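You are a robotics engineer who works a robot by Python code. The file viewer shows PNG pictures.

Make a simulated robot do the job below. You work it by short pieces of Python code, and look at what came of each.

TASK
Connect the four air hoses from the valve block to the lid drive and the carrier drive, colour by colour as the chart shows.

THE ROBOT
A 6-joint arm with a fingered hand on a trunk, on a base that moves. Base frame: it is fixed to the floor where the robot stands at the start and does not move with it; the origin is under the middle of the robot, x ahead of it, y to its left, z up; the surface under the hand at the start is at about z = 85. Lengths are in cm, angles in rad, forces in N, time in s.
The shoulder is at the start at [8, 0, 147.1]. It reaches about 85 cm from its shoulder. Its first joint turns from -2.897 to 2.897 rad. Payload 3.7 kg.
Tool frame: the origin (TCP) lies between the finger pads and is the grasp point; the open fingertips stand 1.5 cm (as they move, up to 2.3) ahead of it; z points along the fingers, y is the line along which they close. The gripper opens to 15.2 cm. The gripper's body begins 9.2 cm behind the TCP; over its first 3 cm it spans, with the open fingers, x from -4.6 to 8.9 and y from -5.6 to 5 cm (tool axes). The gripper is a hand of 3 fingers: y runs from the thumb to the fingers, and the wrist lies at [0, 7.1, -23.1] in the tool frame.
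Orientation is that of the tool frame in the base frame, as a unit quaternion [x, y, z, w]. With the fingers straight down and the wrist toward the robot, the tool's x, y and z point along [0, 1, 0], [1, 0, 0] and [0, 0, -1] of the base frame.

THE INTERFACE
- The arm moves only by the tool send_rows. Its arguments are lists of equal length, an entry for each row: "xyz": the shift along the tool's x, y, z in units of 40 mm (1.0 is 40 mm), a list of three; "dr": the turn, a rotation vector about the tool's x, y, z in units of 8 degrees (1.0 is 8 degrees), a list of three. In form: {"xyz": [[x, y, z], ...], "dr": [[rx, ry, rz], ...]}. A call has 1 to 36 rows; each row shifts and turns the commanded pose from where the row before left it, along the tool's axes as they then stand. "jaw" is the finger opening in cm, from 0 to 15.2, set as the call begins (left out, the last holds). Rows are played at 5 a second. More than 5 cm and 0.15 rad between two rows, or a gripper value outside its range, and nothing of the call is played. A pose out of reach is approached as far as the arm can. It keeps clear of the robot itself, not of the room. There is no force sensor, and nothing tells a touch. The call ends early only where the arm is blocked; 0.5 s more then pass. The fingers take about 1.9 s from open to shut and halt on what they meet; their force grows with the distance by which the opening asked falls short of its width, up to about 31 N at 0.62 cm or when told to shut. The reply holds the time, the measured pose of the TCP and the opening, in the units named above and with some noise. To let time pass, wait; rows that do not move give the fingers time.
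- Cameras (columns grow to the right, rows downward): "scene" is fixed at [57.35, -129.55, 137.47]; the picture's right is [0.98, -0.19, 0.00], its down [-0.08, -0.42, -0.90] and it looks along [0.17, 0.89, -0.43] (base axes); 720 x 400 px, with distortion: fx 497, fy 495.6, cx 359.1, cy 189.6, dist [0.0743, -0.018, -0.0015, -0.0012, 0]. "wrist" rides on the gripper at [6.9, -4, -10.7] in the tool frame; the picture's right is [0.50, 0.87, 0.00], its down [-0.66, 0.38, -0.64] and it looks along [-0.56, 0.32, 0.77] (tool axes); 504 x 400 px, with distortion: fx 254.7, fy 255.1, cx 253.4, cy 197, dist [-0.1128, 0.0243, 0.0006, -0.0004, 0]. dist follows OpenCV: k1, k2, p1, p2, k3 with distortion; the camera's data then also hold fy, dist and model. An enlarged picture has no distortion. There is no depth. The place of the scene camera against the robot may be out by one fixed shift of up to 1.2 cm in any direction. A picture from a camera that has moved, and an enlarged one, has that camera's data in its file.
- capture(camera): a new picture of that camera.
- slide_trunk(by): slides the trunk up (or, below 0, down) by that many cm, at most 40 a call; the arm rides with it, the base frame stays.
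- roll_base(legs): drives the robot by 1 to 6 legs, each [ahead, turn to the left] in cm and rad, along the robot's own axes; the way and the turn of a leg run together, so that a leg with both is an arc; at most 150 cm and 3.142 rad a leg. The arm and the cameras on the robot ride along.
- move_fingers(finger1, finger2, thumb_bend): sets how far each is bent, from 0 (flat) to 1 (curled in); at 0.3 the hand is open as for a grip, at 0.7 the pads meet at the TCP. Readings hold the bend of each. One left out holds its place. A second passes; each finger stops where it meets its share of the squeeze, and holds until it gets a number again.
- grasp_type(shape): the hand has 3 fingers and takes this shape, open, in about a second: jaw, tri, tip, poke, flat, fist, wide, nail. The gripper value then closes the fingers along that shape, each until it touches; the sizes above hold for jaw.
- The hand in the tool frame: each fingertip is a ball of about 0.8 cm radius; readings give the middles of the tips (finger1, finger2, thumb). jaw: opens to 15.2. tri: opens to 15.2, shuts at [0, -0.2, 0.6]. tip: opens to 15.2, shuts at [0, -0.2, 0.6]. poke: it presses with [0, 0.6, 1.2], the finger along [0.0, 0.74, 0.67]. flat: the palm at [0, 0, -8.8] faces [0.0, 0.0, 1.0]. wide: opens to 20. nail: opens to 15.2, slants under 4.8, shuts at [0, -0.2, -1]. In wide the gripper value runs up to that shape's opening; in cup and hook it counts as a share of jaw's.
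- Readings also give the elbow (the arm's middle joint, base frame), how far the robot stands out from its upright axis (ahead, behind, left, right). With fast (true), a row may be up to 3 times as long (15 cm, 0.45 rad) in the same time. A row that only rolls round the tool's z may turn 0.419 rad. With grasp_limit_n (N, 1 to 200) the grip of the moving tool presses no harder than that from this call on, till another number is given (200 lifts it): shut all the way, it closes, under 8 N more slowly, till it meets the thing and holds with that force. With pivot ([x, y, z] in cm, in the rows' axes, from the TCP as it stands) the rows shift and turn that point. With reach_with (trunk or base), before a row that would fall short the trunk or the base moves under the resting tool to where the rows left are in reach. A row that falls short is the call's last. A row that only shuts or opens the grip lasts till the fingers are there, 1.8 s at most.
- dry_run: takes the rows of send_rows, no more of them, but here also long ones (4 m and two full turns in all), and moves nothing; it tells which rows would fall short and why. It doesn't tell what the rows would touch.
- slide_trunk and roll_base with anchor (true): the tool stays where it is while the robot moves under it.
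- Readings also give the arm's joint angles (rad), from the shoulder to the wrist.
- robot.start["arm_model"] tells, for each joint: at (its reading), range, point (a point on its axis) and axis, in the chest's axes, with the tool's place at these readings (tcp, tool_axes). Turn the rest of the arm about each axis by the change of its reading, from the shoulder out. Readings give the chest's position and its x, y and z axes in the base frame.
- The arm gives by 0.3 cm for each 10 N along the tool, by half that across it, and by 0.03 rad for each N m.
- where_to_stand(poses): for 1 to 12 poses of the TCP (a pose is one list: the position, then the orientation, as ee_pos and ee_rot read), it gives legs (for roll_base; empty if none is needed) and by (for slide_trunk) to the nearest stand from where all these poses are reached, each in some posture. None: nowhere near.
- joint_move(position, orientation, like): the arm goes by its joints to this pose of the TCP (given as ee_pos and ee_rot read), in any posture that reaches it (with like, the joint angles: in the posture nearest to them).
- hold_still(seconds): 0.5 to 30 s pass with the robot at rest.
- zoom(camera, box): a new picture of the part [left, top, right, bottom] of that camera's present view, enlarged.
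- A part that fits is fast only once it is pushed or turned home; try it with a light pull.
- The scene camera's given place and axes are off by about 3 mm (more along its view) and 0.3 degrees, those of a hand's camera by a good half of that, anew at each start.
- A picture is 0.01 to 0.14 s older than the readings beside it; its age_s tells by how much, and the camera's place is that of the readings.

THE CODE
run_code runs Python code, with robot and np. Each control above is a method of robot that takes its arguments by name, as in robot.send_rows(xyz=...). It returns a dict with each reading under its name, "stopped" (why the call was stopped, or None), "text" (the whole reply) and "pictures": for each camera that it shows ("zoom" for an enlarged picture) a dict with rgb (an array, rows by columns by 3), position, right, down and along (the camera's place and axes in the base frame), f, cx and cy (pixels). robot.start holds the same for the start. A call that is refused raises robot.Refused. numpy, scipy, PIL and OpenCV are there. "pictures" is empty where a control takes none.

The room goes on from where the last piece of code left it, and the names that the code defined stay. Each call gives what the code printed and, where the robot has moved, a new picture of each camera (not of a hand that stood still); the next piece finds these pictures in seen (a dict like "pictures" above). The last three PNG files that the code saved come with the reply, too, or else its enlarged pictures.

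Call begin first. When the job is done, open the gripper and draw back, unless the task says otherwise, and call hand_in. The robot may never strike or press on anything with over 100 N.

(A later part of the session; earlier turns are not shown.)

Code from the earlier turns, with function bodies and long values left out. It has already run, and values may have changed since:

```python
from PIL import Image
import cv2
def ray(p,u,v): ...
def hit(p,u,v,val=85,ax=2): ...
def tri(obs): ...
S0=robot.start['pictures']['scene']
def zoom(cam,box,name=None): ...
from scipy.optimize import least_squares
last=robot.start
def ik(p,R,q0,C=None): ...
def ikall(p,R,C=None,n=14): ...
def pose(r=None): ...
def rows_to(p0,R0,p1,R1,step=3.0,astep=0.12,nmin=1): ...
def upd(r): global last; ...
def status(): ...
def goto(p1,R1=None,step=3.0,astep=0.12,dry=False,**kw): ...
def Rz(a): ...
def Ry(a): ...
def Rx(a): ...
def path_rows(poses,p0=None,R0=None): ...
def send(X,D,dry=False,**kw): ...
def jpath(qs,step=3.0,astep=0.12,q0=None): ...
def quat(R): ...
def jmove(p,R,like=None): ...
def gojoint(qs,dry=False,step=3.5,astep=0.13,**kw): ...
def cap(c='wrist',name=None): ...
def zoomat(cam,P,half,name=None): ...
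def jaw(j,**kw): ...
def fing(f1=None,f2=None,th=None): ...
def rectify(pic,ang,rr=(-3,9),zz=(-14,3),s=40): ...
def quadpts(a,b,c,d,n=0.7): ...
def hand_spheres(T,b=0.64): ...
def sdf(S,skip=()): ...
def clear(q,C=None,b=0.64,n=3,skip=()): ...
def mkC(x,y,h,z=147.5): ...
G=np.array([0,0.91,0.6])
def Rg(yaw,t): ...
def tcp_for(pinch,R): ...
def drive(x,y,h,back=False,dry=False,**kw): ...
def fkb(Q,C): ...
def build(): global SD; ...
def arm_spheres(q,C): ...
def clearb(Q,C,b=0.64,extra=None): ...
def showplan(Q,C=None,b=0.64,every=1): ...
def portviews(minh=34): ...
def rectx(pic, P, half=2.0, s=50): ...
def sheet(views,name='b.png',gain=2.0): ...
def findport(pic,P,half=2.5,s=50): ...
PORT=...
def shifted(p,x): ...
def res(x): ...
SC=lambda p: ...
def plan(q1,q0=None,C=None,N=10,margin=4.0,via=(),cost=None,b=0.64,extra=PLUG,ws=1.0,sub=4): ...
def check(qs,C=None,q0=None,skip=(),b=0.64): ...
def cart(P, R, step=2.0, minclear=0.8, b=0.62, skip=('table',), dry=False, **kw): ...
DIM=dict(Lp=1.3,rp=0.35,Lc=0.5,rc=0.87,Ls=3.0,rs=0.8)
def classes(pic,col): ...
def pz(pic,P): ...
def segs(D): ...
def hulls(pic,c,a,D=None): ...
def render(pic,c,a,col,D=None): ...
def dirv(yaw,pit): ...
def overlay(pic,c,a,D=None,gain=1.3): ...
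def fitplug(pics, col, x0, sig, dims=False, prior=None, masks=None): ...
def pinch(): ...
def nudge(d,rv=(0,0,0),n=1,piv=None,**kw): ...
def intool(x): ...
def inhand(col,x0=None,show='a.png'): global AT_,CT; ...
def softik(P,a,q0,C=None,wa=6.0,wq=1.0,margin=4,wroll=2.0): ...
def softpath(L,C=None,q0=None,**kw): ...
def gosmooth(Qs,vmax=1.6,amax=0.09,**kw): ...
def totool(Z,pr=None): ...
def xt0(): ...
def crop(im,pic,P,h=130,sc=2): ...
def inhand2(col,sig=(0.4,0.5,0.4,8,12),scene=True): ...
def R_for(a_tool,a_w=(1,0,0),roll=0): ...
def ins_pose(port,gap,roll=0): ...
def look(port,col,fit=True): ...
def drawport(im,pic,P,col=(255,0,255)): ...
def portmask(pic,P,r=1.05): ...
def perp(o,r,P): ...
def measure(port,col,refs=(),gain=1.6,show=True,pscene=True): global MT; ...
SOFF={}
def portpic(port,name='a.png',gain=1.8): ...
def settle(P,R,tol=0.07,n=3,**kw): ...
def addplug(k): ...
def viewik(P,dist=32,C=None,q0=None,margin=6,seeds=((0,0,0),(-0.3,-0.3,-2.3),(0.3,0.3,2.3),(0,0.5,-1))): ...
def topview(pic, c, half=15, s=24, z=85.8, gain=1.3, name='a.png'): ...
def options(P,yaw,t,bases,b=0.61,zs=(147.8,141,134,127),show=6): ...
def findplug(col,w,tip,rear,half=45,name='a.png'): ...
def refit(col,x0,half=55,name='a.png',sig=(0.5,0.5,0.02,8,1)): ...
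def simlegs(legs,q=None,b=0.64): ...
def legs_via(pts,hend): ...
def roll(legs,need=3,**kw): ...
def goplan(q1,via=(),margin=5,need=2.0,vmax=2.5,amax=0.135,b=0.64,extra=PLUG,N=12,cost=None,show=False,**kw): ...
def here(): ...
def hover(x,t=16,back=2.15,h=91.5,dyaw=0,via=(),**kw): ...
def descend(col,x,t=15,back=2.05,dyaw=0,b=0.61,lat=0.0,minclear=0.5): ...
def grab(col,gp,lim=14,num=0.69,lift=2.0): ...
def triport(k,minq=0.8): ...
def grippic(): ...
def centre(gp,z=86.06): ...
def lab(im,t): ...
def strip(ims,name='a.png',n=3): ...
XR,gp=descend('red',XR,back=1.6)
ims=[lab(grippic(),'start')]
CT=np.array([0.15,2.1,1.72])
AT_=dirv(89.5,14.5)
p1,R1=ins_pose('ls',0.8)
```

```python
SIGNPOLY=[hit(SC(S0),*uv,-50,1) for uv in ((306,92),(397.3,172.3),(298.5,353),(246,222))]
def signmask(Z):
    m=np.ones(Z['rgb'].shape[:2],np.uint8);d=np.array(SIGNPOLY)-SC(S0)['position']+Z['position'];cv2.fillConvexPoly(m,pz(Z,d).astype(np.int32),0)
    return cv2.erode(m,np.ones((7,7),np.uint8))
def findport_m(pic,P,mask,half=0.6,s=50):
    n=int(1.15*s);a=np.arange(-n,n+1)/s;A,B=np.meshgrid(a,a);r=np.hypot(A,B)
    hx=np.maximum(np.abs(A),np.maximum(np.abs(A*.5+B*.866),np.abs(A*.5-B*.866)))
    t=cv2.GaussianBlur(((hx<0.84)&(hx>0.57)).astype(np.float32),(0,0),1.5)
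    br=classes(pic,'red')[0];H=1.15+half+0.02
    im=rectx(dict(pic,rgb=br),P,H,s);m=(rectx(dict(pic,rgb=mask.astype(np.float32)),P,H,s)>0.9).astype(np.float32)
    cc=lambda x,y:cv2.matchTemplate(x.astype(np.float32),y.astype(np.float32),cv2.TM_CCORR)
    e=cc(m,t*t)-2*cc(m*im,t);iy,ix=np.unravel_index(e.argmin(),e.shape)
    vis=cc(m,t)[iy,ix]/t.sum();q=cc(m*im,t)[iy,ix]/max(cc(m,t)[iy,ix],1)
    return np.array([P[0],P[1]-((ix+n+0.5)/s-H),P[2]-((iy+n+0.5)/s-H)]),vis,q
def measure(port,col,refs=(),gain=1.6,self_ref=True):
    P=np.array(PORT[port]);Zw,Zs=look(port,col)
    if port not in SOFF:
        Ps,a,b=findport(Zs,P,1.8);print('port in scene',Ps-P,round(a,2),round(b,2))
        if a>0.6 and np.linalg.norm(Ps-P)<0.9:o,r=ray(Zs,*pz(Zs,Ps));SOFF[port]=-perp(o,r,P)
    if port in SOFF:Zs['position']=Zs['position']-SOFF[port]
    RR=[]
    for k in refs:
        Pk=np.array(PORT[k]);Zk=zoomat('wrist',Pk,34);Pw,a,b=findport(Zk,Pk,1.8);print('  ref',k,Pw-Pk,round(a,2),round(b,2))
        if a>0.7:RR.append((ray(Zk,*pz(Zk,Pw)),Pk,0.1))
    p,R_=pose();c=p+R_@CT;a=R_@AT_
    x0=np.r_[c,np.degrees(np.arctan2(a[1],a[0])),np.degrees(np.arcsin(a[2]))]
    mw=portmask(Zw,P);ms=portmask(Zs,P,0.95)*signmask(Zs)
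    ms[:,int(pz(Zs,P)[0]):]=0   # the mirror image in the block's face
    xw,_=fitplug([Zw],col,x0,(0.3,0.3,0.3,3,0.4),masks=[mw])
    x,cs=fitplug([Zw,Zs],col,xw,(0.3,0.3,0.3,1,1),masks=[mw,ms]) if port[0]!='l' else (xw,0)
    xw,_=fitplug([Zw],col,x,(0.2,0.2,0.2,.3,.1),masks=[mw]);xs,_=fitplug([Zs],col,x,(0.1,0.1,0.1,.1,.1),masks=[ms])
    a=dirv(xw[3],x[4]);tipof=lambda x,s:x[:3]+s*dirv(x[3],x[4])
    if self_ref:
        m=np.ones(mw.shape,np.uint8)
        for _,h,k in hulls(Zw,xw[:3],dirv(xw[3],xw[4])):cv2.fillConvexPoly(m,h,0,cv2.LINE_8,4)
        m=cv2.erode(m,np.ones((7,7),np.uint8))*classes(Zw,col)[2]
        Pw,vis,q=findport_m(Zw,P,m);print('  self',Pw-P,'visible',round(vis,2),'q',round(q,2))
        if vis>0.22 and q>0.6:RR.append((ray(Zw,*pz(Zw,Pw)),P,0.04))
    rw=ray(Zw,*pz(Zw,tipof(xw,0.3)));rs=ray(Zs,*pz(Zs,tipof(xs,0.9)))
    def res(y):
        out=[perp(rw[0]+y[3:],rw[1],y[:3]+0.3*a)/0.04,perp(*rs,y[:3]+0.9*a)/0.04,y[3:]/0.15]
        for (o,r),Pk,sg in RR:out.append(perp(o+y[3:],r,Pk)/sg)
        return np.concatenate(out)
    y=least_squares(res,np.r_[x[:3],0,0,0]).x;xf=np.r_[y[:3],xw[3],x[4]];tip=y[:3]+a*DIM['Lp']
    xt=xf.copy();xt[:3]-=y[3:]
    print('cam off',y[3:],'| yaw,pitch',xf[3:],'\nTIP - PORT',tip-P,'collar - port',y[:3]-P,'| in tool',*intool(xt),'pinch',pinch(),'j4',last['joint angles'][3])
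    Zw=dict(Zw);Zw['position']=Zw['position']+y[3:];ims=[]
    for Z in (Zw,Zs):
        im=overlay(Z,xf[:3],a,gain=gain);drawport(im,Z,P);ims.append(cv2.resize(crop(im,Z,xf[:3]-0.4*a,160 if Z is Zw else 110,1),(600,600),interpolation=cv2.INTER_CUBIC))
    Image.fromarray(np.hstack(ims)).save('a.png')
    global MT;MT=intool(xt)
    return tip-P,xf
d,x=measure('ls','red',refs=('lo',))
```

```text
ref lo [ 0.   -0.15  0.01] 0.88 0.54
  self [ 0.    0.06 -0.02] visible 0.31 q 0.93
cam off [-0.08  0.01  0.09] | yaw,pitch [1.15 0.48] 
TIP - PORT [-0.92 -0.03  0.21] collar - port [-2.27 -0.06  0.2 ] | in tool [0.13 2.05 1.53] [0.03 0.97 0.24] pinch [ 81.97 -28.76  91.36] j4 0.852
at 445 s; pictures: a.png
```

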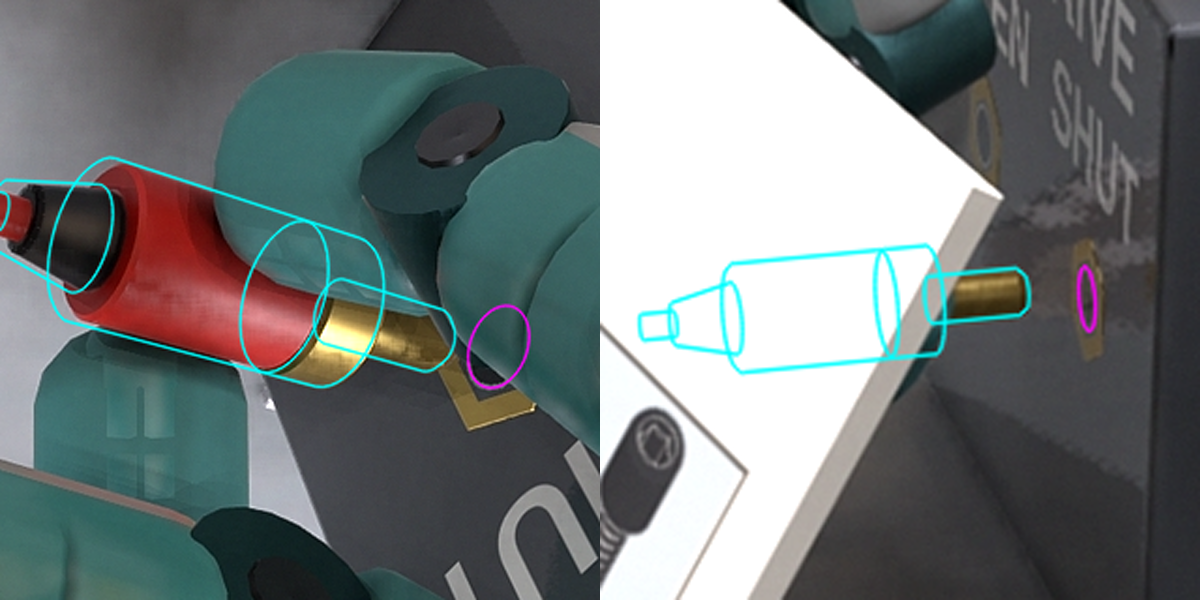

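```python
def approach(port,col,d,gap,refs=()):
    global CT,AT_
    CT,AT_=MT
    nudge((-gap-d[0],-d[1],-d[2]),n=2,piv=CT+AT_*DIM['Lp'])
    return measure(port,col,refs)
d,x=approach('ls','red',d,0.25,('lo',))
```

```text
ref lo [ 0.   -0.11 -0.21] 0.93 0.6
  self [ 0.    0.   -0.24] visible 0.35 q 0.95
cam off [ 0.08 -0.02  0.19] | yaw,pitch [1.22 0.89] 
TIP - PORT [-0.13 -0.06 -0.04] collar - port [-1.48 -0.09 -0.06] | in tool [0.19 2.05 1.61] [0.03 0.97 0.23] pinch [ 82.58 -28.82  91.09] j4 0.778
at 445 s; pictures: scene, wrist, a.png
```

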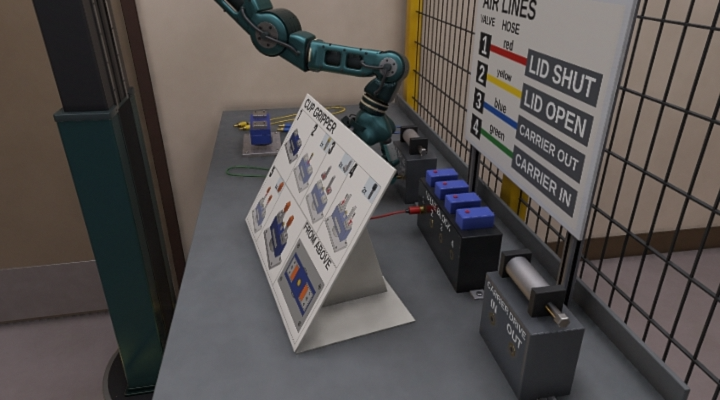

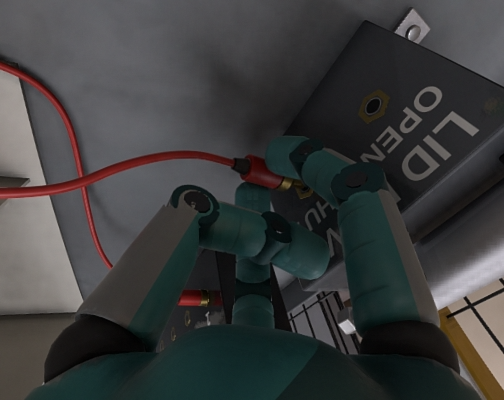

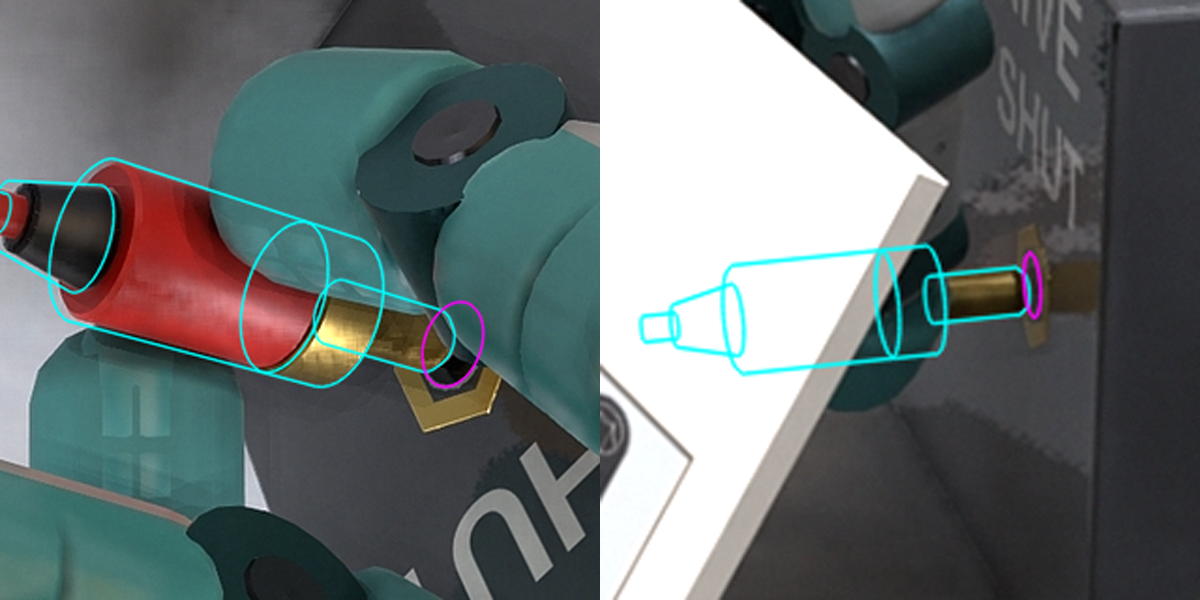

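```python
def both(port,t=''):
    P=np.array(PORT[port]);a=lab(zoom('wrist',[215,125,345,228])['rgb'],t)
    im=portpic(port,None)[0];return np.hstack([a,cv2.resize(im[170:566,200:620],(420,396))])
nudge((0.0,0.06,0.04));ims=[]
for s_ in (0.4,0.3,0.3):
    nudge((s_,0,0),n=2);print(pinch(),last['fingertips'][:2]);ims.append(both('ls'))
strip(ims,n=1)
```

```text
[ 82.9  -28.61  91.12] [[1.47, 0.86, 0.88], [-1.28, 0.8, 0.96]]
[ 83.13 -28.55  91.1 ] [[1.39, 0.78, 0.86], [-1.26, 0.73, 0.86]]
[ 83.61 -28.68  91.23] [[1.39, 0.78, 0.86], [-1.15, 0.65, 0.84]]
at 448 s; pictures: scene, wrist, a.png
```

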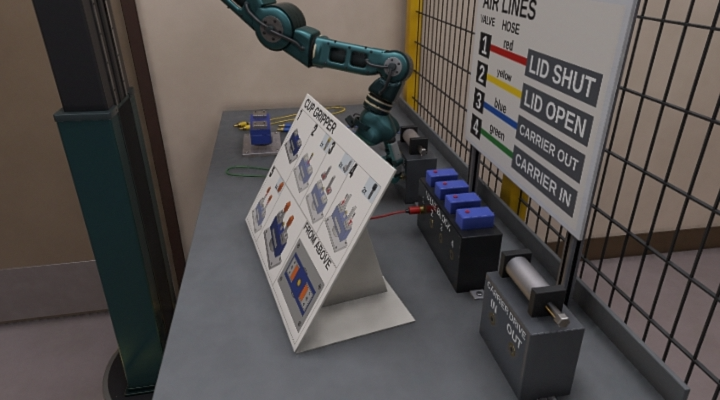

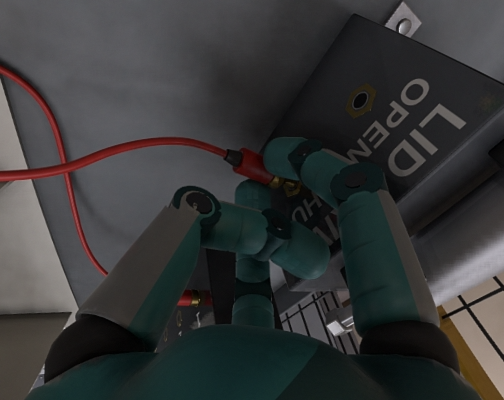

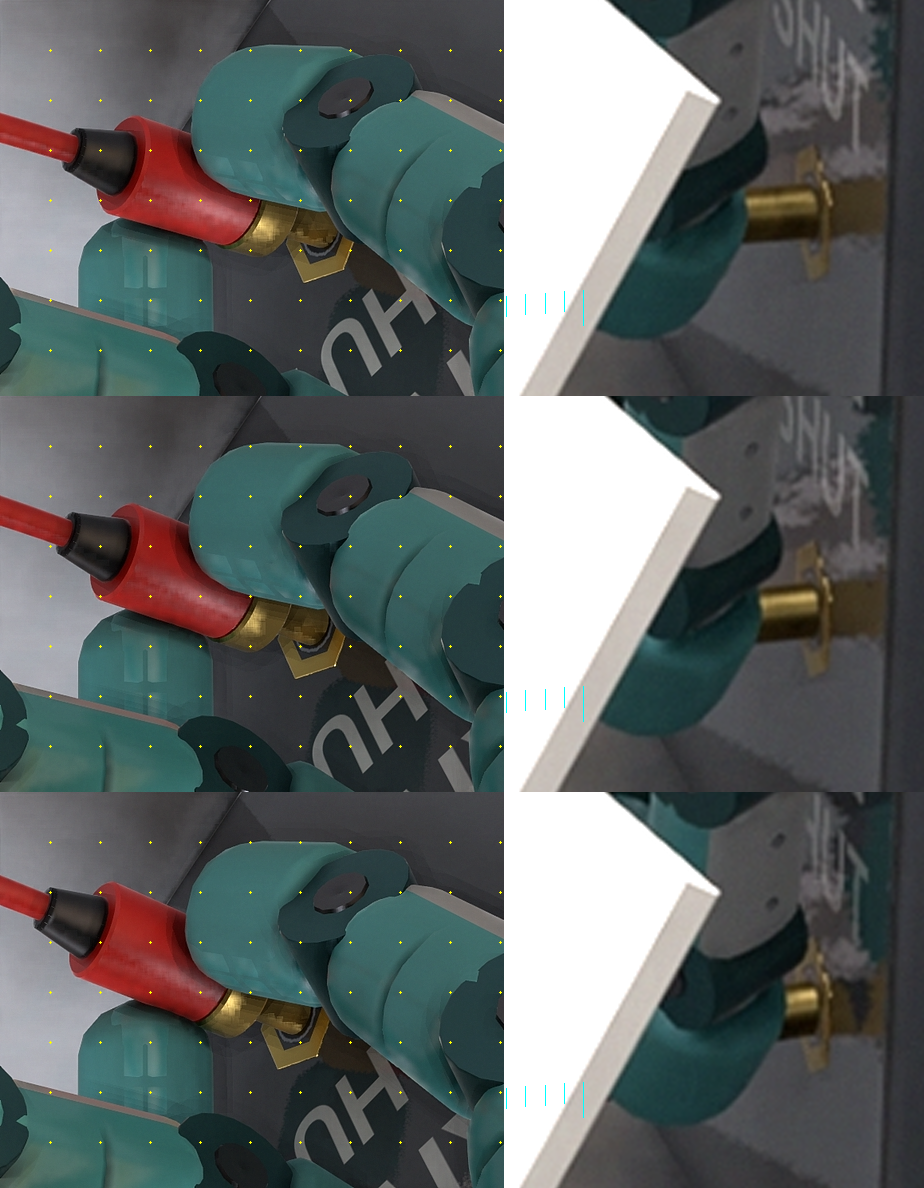

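```python
Z=zoomat('wrist',np.array(PORT['ls'])-[1.0,0,0],34);Image.fromarray(np.clip(Z['rgb']*1.7,0,255).astype(np.uint8)).resize((1008,792),Image.BICUBIC).save('b.png')
CT=CT+[0,-0.65,0.05];AT_=dirv(96,12)
d,x=measure('ls','red',refs=('lo',))
```

```text
ref lo [ 0.   -0.05  0.11] 0.87 0.55
  self [0.   0.2  0.08] visible 0.41 q 0.96
cam off [-0.04 -0.08  0.09] | yaw,pitch [-2.87  3.81] 
TIP - PORT [ 0.49 -0.16 -0.12] collar - port [-0.86 -0.09 -0.21] | in tool [0.11 1.72 1.72] [-0.04  0.98  0.18] pinch [ 83.61 -28.68  91.23] j4 0.688
at 448 s; pictures: b.png, a.png
```

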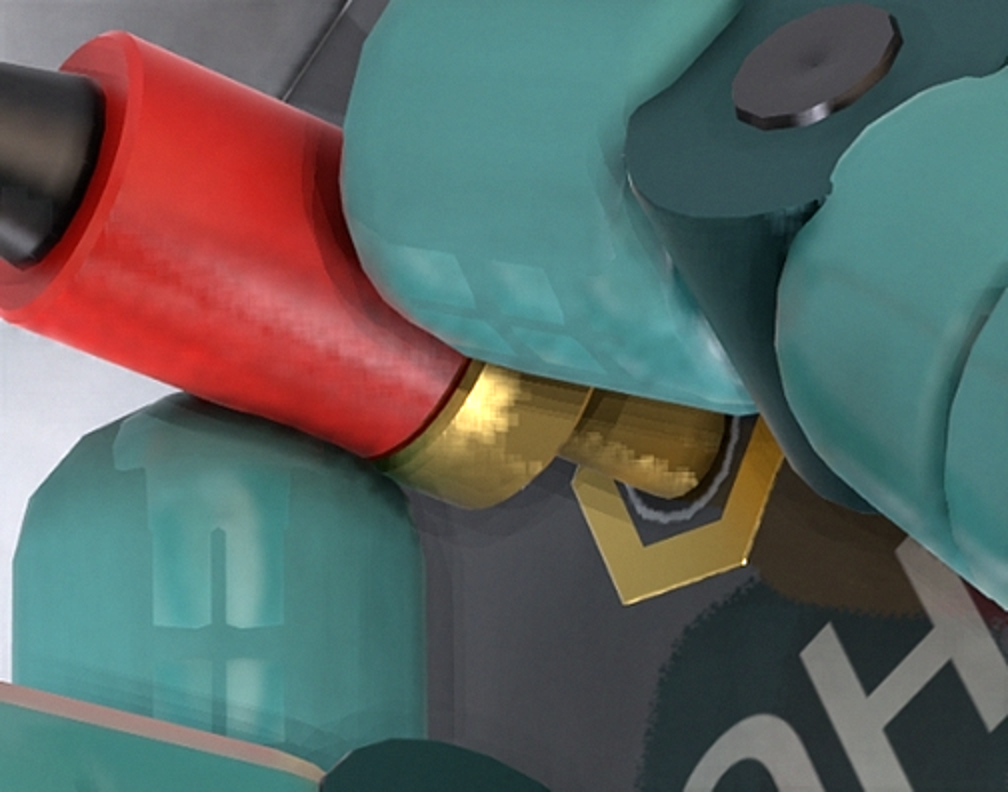

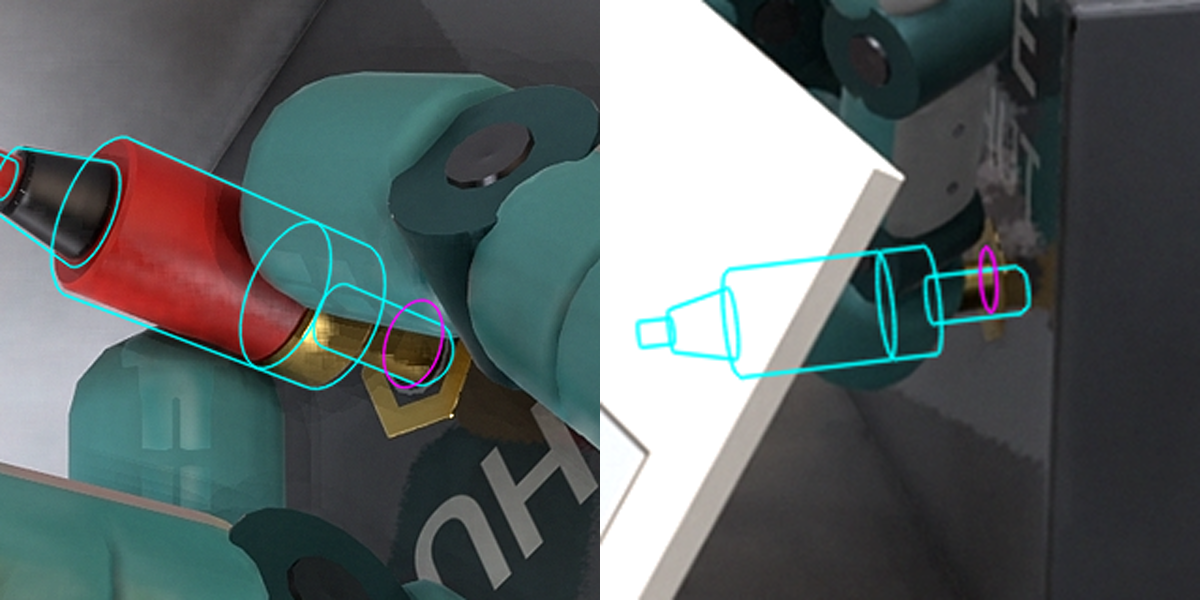

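```python
def close(port,t=''):
    Z=zoom('wrist',[225,135,325,214]);return lab(Z['rgb'],t)
ims=[close('ls','now')]
nudge((0,-0.13,0.1));print(pinch(),last['fingertips'][:2]);ims.append(close('ls','shift'))
nudge((0.12,0,0));print(pinch(),last['fingertips'][:2]);ims.append(close('ls','push'))
strip(ims)
```

```text
[ 83.6  -28.76  91.37] [[1.48, 0.78, 0.78], [-1.15, 0.65, 0.84]]
[ 83.64 -28.77  91.35] [[1.48, 0.78, 0.78], [-1.16, 0.65, 0.78]]
at 450 s; pictures: scene, wrist, a.png
```

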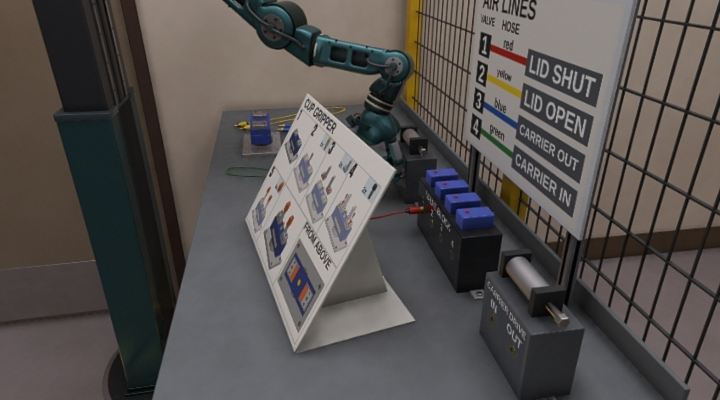

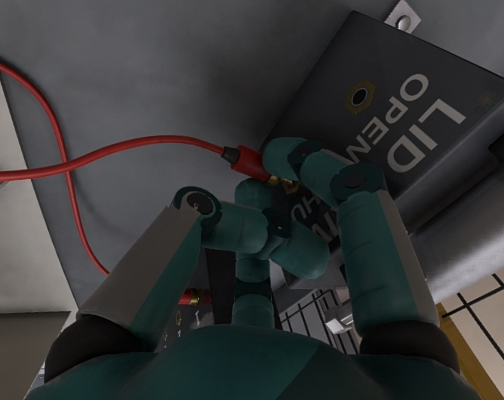

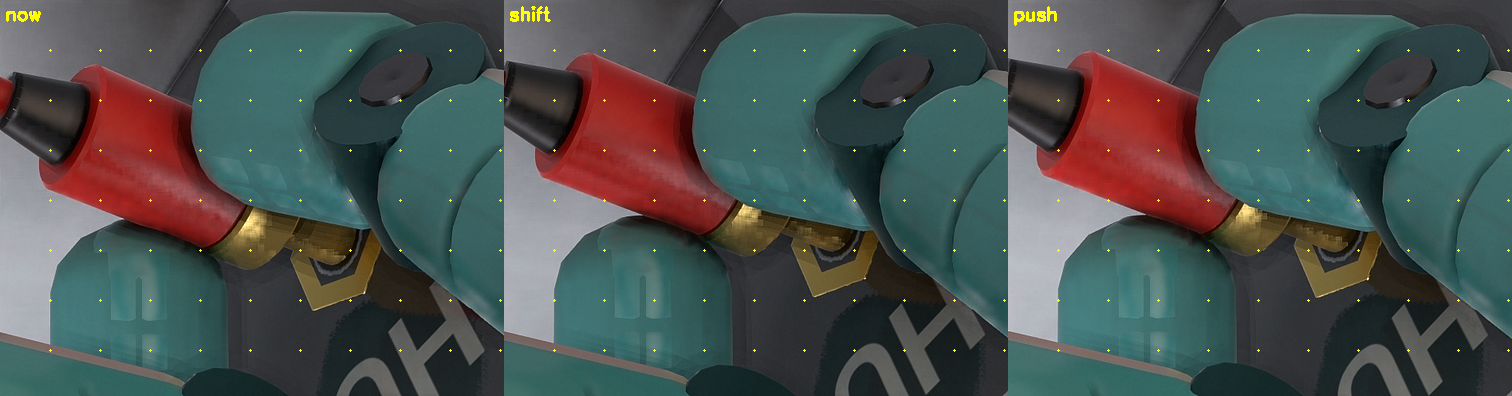

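```python
ims=[close('ls','now')];sc=[portpic('ls',None)[0][170:566,200:704]]
nudge((-0.05,0,-0.2));print(pinch(),last['fingertips'][:2]);ims.append(close('ls','down .2'));sc.append(portpic('ls',None)[0][170:566,200:704])
nudge((0,0,-0.2));print(pinch(),last['fingertips'][:2]);ims.append(close('ls','down .4'));sc.append(portpic('ls',None)[0][170:566,200:704])
strip(ims+sc)
```

```text
[ 83.58 -28.83  91.17] [[1.48, 0.78, 0.78], [-1.04, 0.69, 0.81]]
[ 83.57 -28.81  90.86] [[1.25, 0.65, 0.93], [-1.04, 0.69, 0.81]]
at 451 s; pictures: scene, wrist, a.png
```

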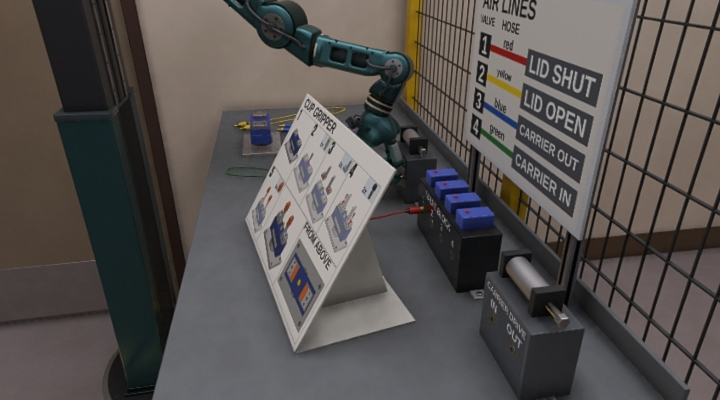

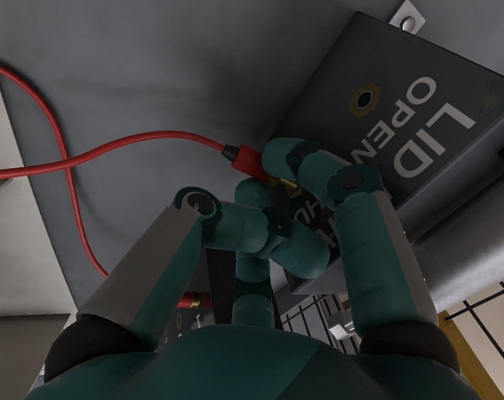

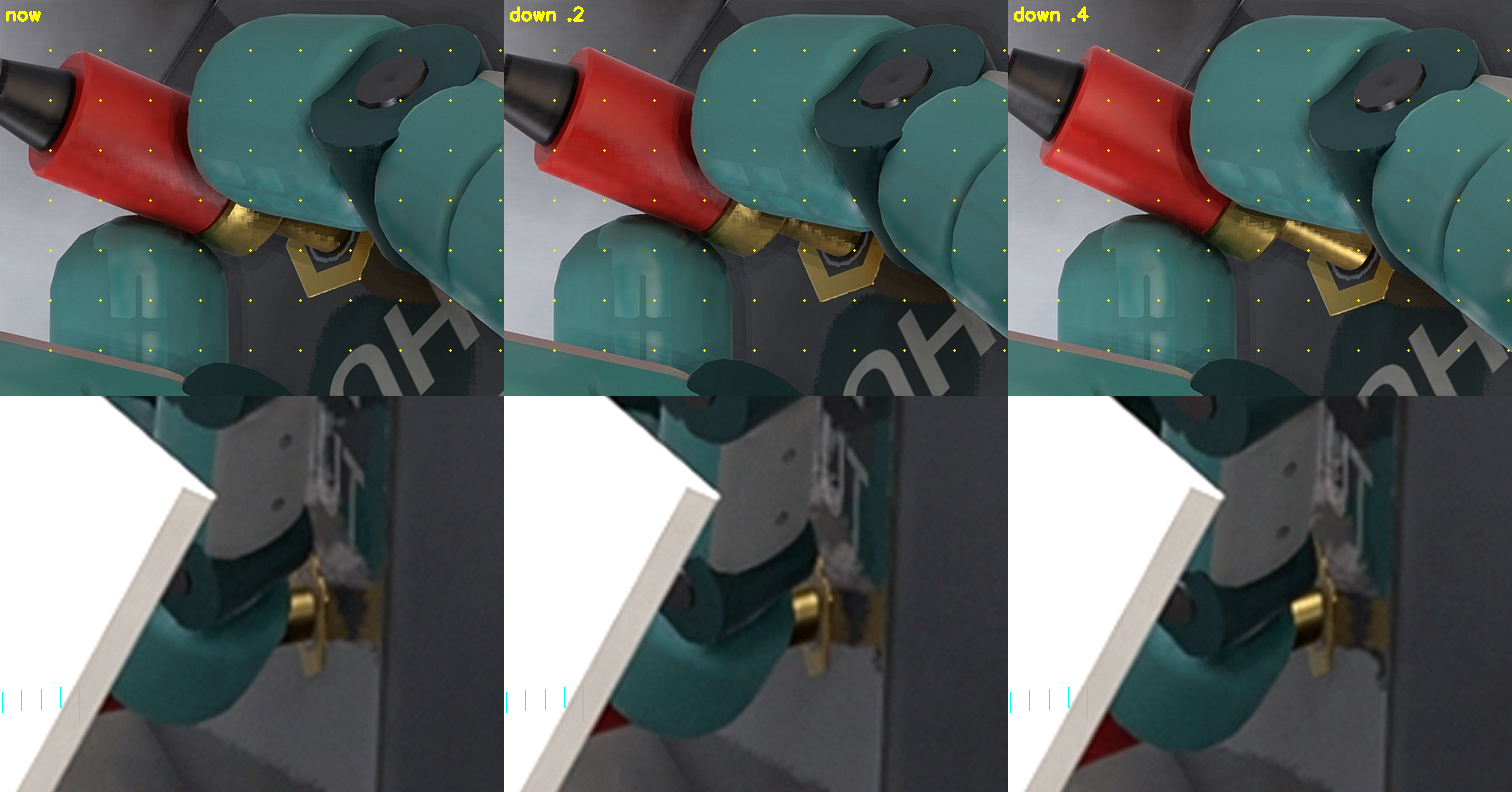

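```python
nudge((-2.0,0,-1.2),n=3);print(pinch(),last['fingertips'][:2]);a=cap('wrist')['rgb']
nudge((-2.0,0,-1.0),n=3);print(pinch(),last['fingertips'][:2],clear(np.array(last['joint angles'])));Image.fromarray(a).save('a.png')
```

```text
[ 81.36 -28.77  89.69] [[1.16, 0.74, 0.79], [-1.12, 0.63, 0.85]]
[ 79.49 -28.79  88.73] [[1.16, 0.74, 0.79], [-1.12, 0.63, 0.85]] [('hand-table', 2.9), ('hand-lid', 4.5), ('arm-sign', 5.4)]
at 453 s; pictures: scene, wrist, a.png
```

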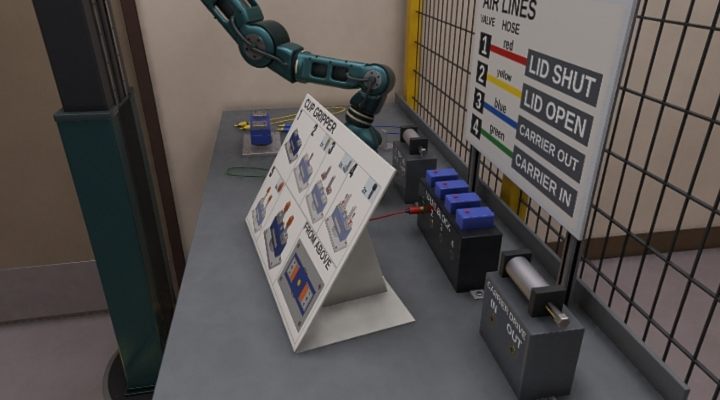

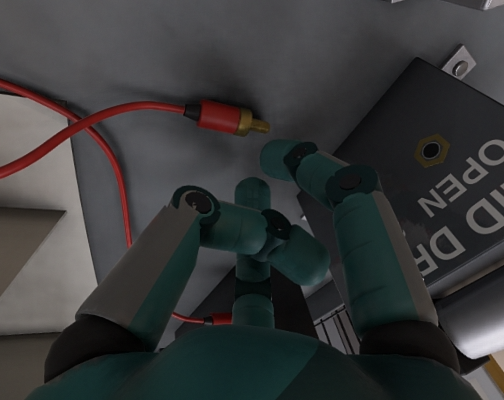

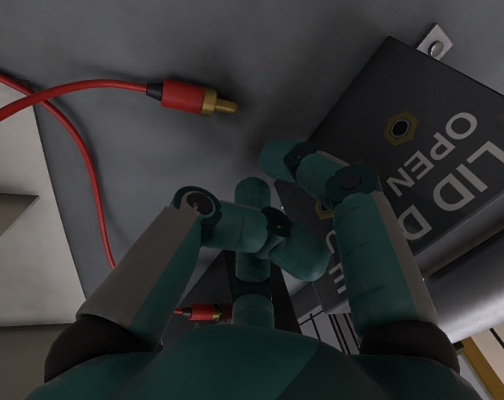

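```python
XR=findplug('red',seen['wrist'],(268,128),(199,112),half=50,name=None)
nudge((-1,1,4),n=3,grasp_limit_n=200)
R=Rg(62,0);b,z=here();o=options((55,-12,106),100,20,b,zs=z);o=options((55,-12,106),122,0,b,zs=z);o=options((55,-12,104),182+60,0,b,zs=z)
```

```text
plug [ 78.11 -27.47  85.66  11.52   5.01] 426
at 455 s; pictures: scene, wrist, 694_zoom.png
```

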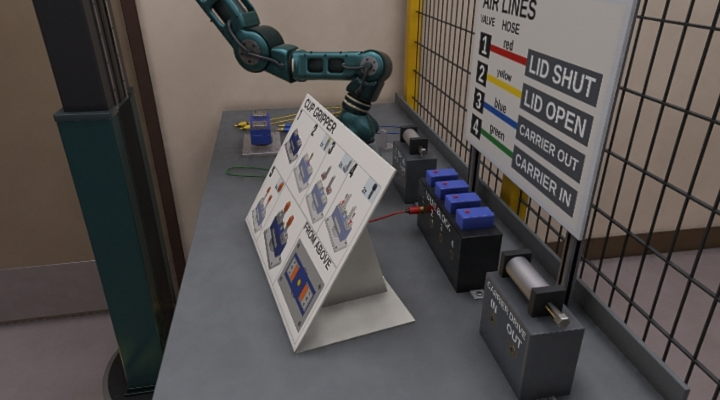

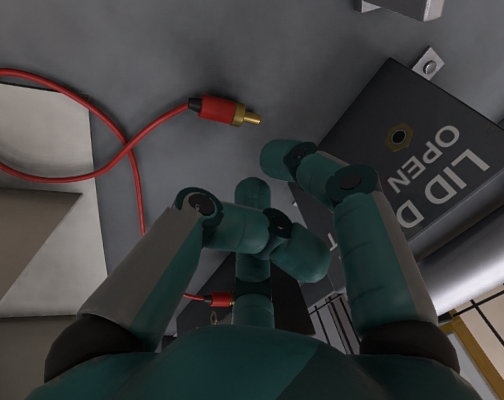

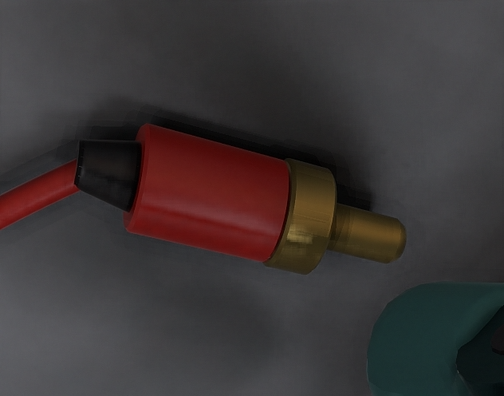

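```python
o=options((85,-22,117),-15,75,b,zs=z,b=0.3)
goplan(o[0][2],extra=None,b=0.62,need=2.0)
def prof(ang=270):
    p,R_=pose();Z=SC(zoomat('scene',p-4*R_[:,2],40));return rectify(Z,ang,rr=(-3,7),zz=(-10,3),s=50)
ims=[];ws=[]
jaw(2.2);jaw(2.2);print(last['fingertips']);ims.append(prof());ws.append(zoom('wrist',[150,100,400,298])['rgb'])
upd(robot.grasp_type(shape='nail'));jaw(4);jaw(2.2);jaw(2.2);print(last['fingertips'],last['bend']);ims.append(prof());ws.append(zoom('wrist',[150,100,400,298])['rgb'])
jaw(1.2);jaw(1.2);print(last['fingertips'],last['bend']);ims.append(prof());ws.append(zoom('wrist',[150,100,400,298])['rgb'])
strip(ims,'a.png');strip(ws,'b.png')
```

```text
(30.18, -4.63, -0.007, 145.13) [ 0.41  0.16  0.    2.24  0.09 -1.8  -0.11] 0.21 [('hand-sign', 11.8), ('hand-board', 11.8)]
min clear [('hand-lidc', 4.8), ('hand-lid', 4.9), ('arm-sign', 4.9), ('hand-sign', 5.0), ('hand-brk', 6.3)]
18 rows
p [ 84.46 -22.06 116.37] z [ 0.93 -0.25 -0.26] x [ 0.26  0.97 -0.01] open 4.07 q [ 0.41  0.16  0.    2.24  0.08 -1.79 -0.11] base [30.18, -4.63, -0.007] chest z 145.13
[[1.58, 0.8, 0.58], [-1.58, 0.9, 0.65], [0.05, -1.9, 0.6]]
[[1.64, 0.89, -0.96], [-1.63, 0.98, -1.03], [-0.02, -1.9, -0.96]] [0.71, 0.71, 0.56]
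[[1.18, 0.73, -1.02], [-1.25, 0.7, -0.99], [0.06, -1.36, -1.09]] [0.73, 0.72, 0.59]
at 468 s; pictures: scene, wrist, a.png, b.png
```

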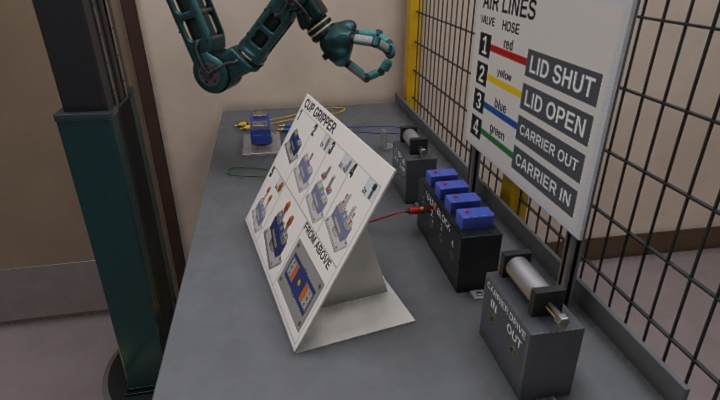

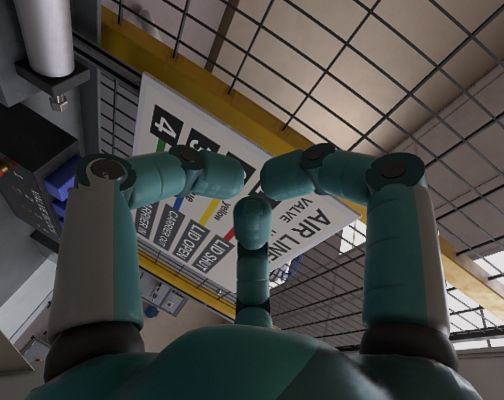

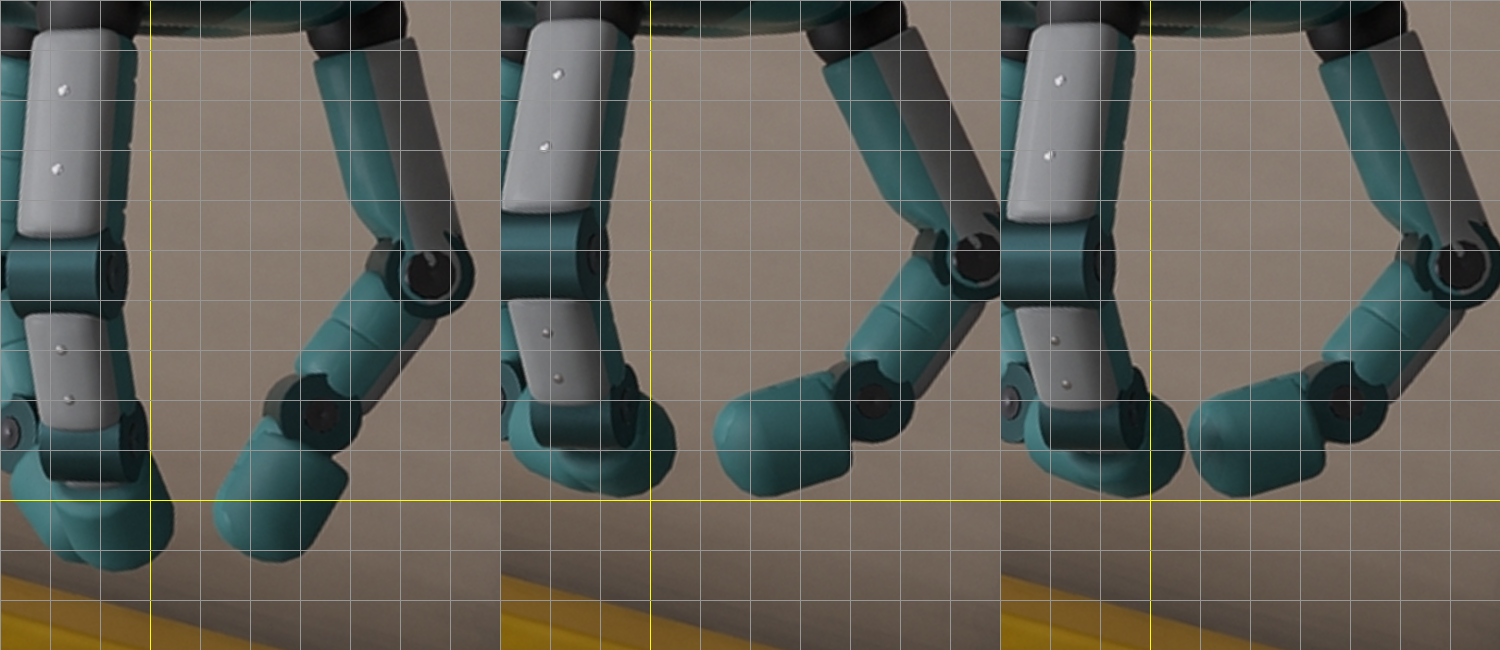

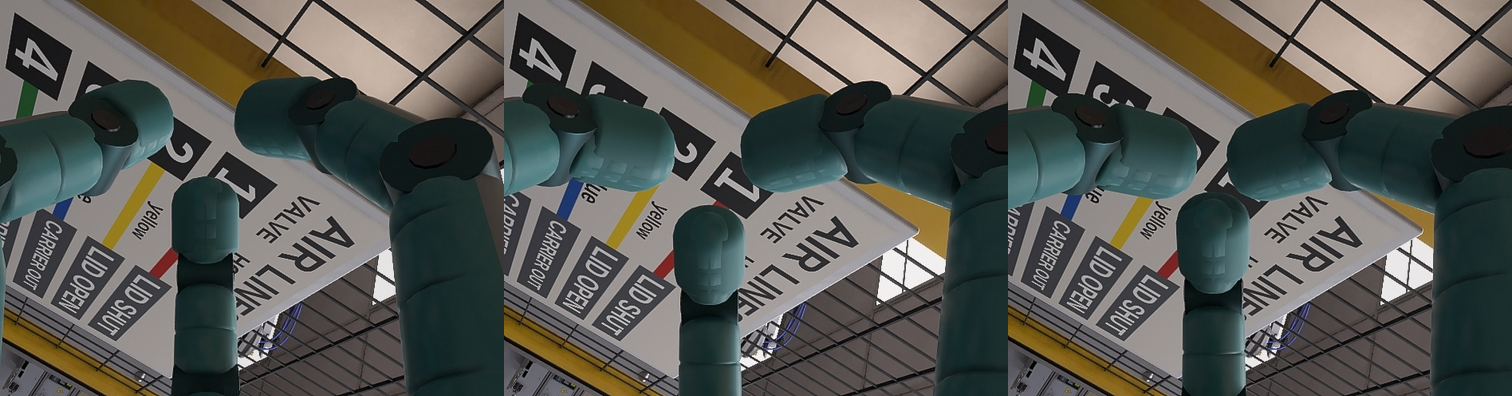

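```python
upd(robot.grasp_type(shape='jaw'));jaw(8);fing(0.5,0.5,1.0);fing(0.6,0.6,1.0)
hover(XR,t=15,back=1.75,h=90,need=1.5)
XR=refit('red',XR,sig=(1,1,0.02,12,1))
XR,gp=descend('red',XR,back=1.75)
centre(gp);ims=[lab(grippic(),'centred')]
nudge((0,0,-0.15));print(pinch());fing(0.74,0.74,None);print(pinch());ims.append(lab(grippic(),'full'))
upd(robot.hold_still(seconds=1));print(last['fingertips'])
nudge((0,0,-0.4),n=2);print(pinch(),last['fingertips']);ims.append(lab(grippic(),'pressed'))
nudge((0,0,2.3),n=4);print(pinch(),last['fingertips']);ims.append(lab(grippic(),'lifted'))
def shake():
    X=[[0.3,0,0],[-0.3,0,0],[0,0.3,0],[0,-0.3,0]]*2
    upd(robot.send_rows(xyz=X,dr=[[0,0,0]]*len(X)));print(last['fingertips']);return lab(grippic(),'shaken')
ims.append(shake());strip(ims)
```

```text
[0.5, 0.5, 1.0] [[4.0, 2.33, 0.64], [-4.08, 2.3, 0.54], [-0.06, 2.7, -3.41]] 4.19
[0.6, 0.6, 1.0] [[2.39, 1.41, 0.66], [-2.44, 1.34, 0.64], [0.03, 2.96, -4.07]] 4.0
   (30.18, -4.63, -0.007, 145.13) [ 0.54  0.49  0.    0.98 -0.3  -1.79 -0.76] 0.22 [('arm-sign', 4.4), ('hand-brk', 5.2)]
   (30.18, -4.63, -0.007, 145.13) [ 0.54  0.47  0.    1.17 -0.31 -1.95 -0.81] 0.06 [('arm-sign', 4.7), ('hand-sign', 5.8)]
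min clear [('arm-sign', 4.5), ('hand-lidc', 4.8), ('hand-sign', 4.9), ('hand-lid', 4.9), ('hand-brk', 5.5)]
18 rows
p [ 75.71 -28.23  90.4 ] z [ 0.25  0.05 -0.97] x [-0.2   0.98  0.  ] open 3.97 q [ 0.53  0.47  0.    1.16 -0.31 -1.95 -0.81] base [30.18, -4.63, -0.007] chest z 145.13
plug [ 77.91 -27.32  85.65   9.41   0.14] 463
[0.61, 0.61, 1.0] [[2.26, 1.32, 0.57], [-2.17, 1.31, 0.57], [0.05, 3.03, -3.97]] 3.89
cart: worst ('arm-sign', 4.4) ikerr 0.0 q [ 0.53  0.45  0.    1.12 -0.29 -1.9  -0.75]
  pinch [ 76.19 -27.5   88.09] ang err [-0.24 -0.02  0.06]
  settled [ 76.19 -27.5   88.09]
plug [ 78.16 -27.43  85.64   9.88   1.51] 429
pinch [ 76.32 -27.72  86.2 ] want [ 76.44 -27.73  85.64] off [ 0.12 -0.01]
[ 76.38 -27.69  86.07]
[0.64, 0.64, 1.0] [[1.77, 1.02, 0.54], [-1.69, 1.0, 0.6], [0.05, 2.93, -4.03]] 3.83
[0.65, 0.64, 0.99] [[1.54, 0.97, 0.64], [-1.69, 1.0, 0.6], [0.02, 3.02, -3.99]] 3.82
[0.65, 0.65, 1.0] [[1.54, 0.97, 0.64], [-1.48, 0.98, 0.61], [-0.01, 2.85, -4.01]] 3.81
[ 76.37 -27.68  86.03]
[0.67, 0.66, 1.0] [[1.32, 0.76, 0.59], [-1.27, 0.73, 0.7], [-0.08, 3.07, -4.06]] 3.81
[ 76.36 -27.83  86.11]
[[1.32, 0.76, 0.59], [-1.27, 0.73, 0.7], [-0.08, 3.07, -4.06]]
[ 76.55 -27.79  86.05] [[1.32, 0.76, 0.59], [-1.26, 0.83, 0.56], [-0.08, 3.07, -4.06]]
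[ 76.39 -27.61  87.71] [[1.17, 0.6, 0.66], [-1.41, 0.71, 0.77], [-0.05, 2.87, -4.01]]
[[1.17, 0.6, 0.66], [-1.41, 0.71, 0.77], [-0.01, 3.01, -4.01]]
at 491 s; pictures: scene, wrist, a.png
```

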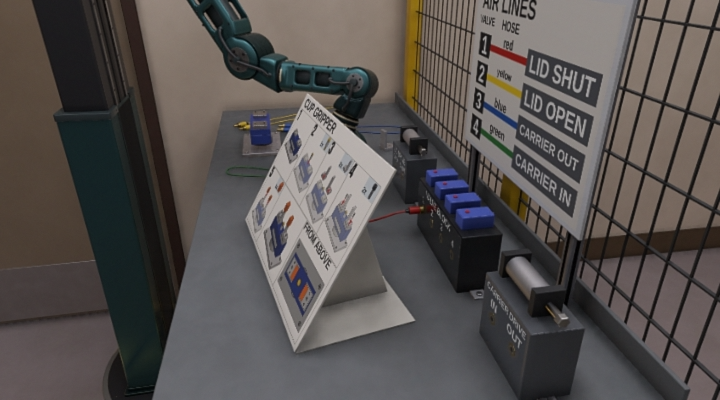

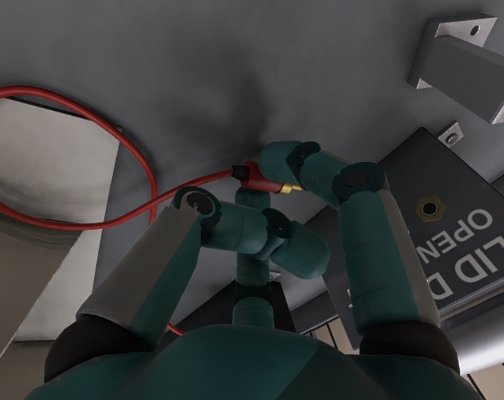

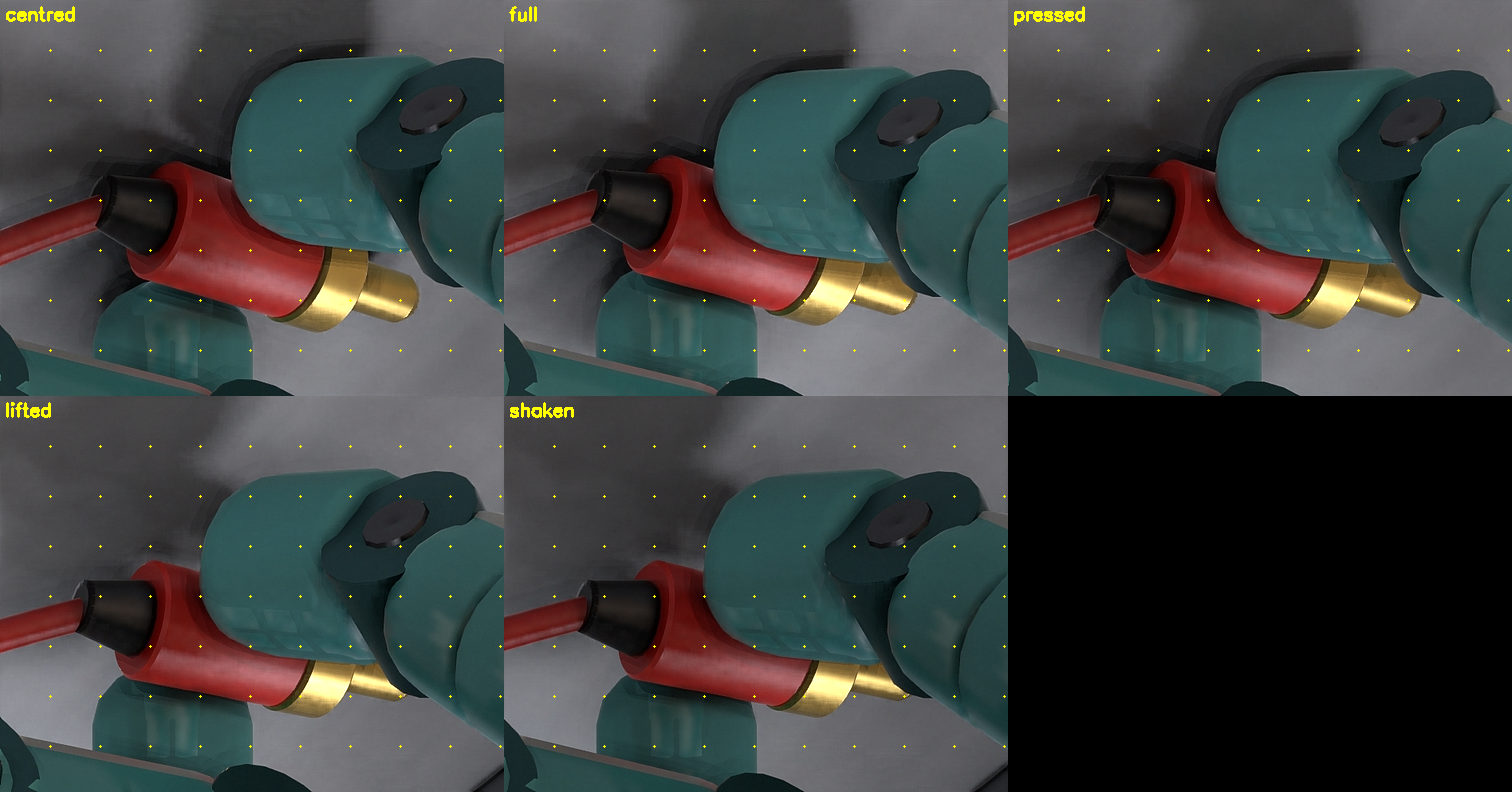

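```python
ims=[lab(grippic(),'0.74')]
fing(0.82,0.82,None);ims.append(lab(grippic(),'0.82'));ims.append(shake());strip(ims)
```

```text
[0.69, 0.65, 1.0] [[0.92, 0.55, 0.47], [-1.41, 0.71, 0.77], [-0.01, 3.01, -4.01]] 3.72
[[0.92, 0.55, 0.47], [-1.41, 0.71, 0.77], [-0.02, 2.91, -4.03]]
at 494 s; pictures: scene, wrist, a.png
```

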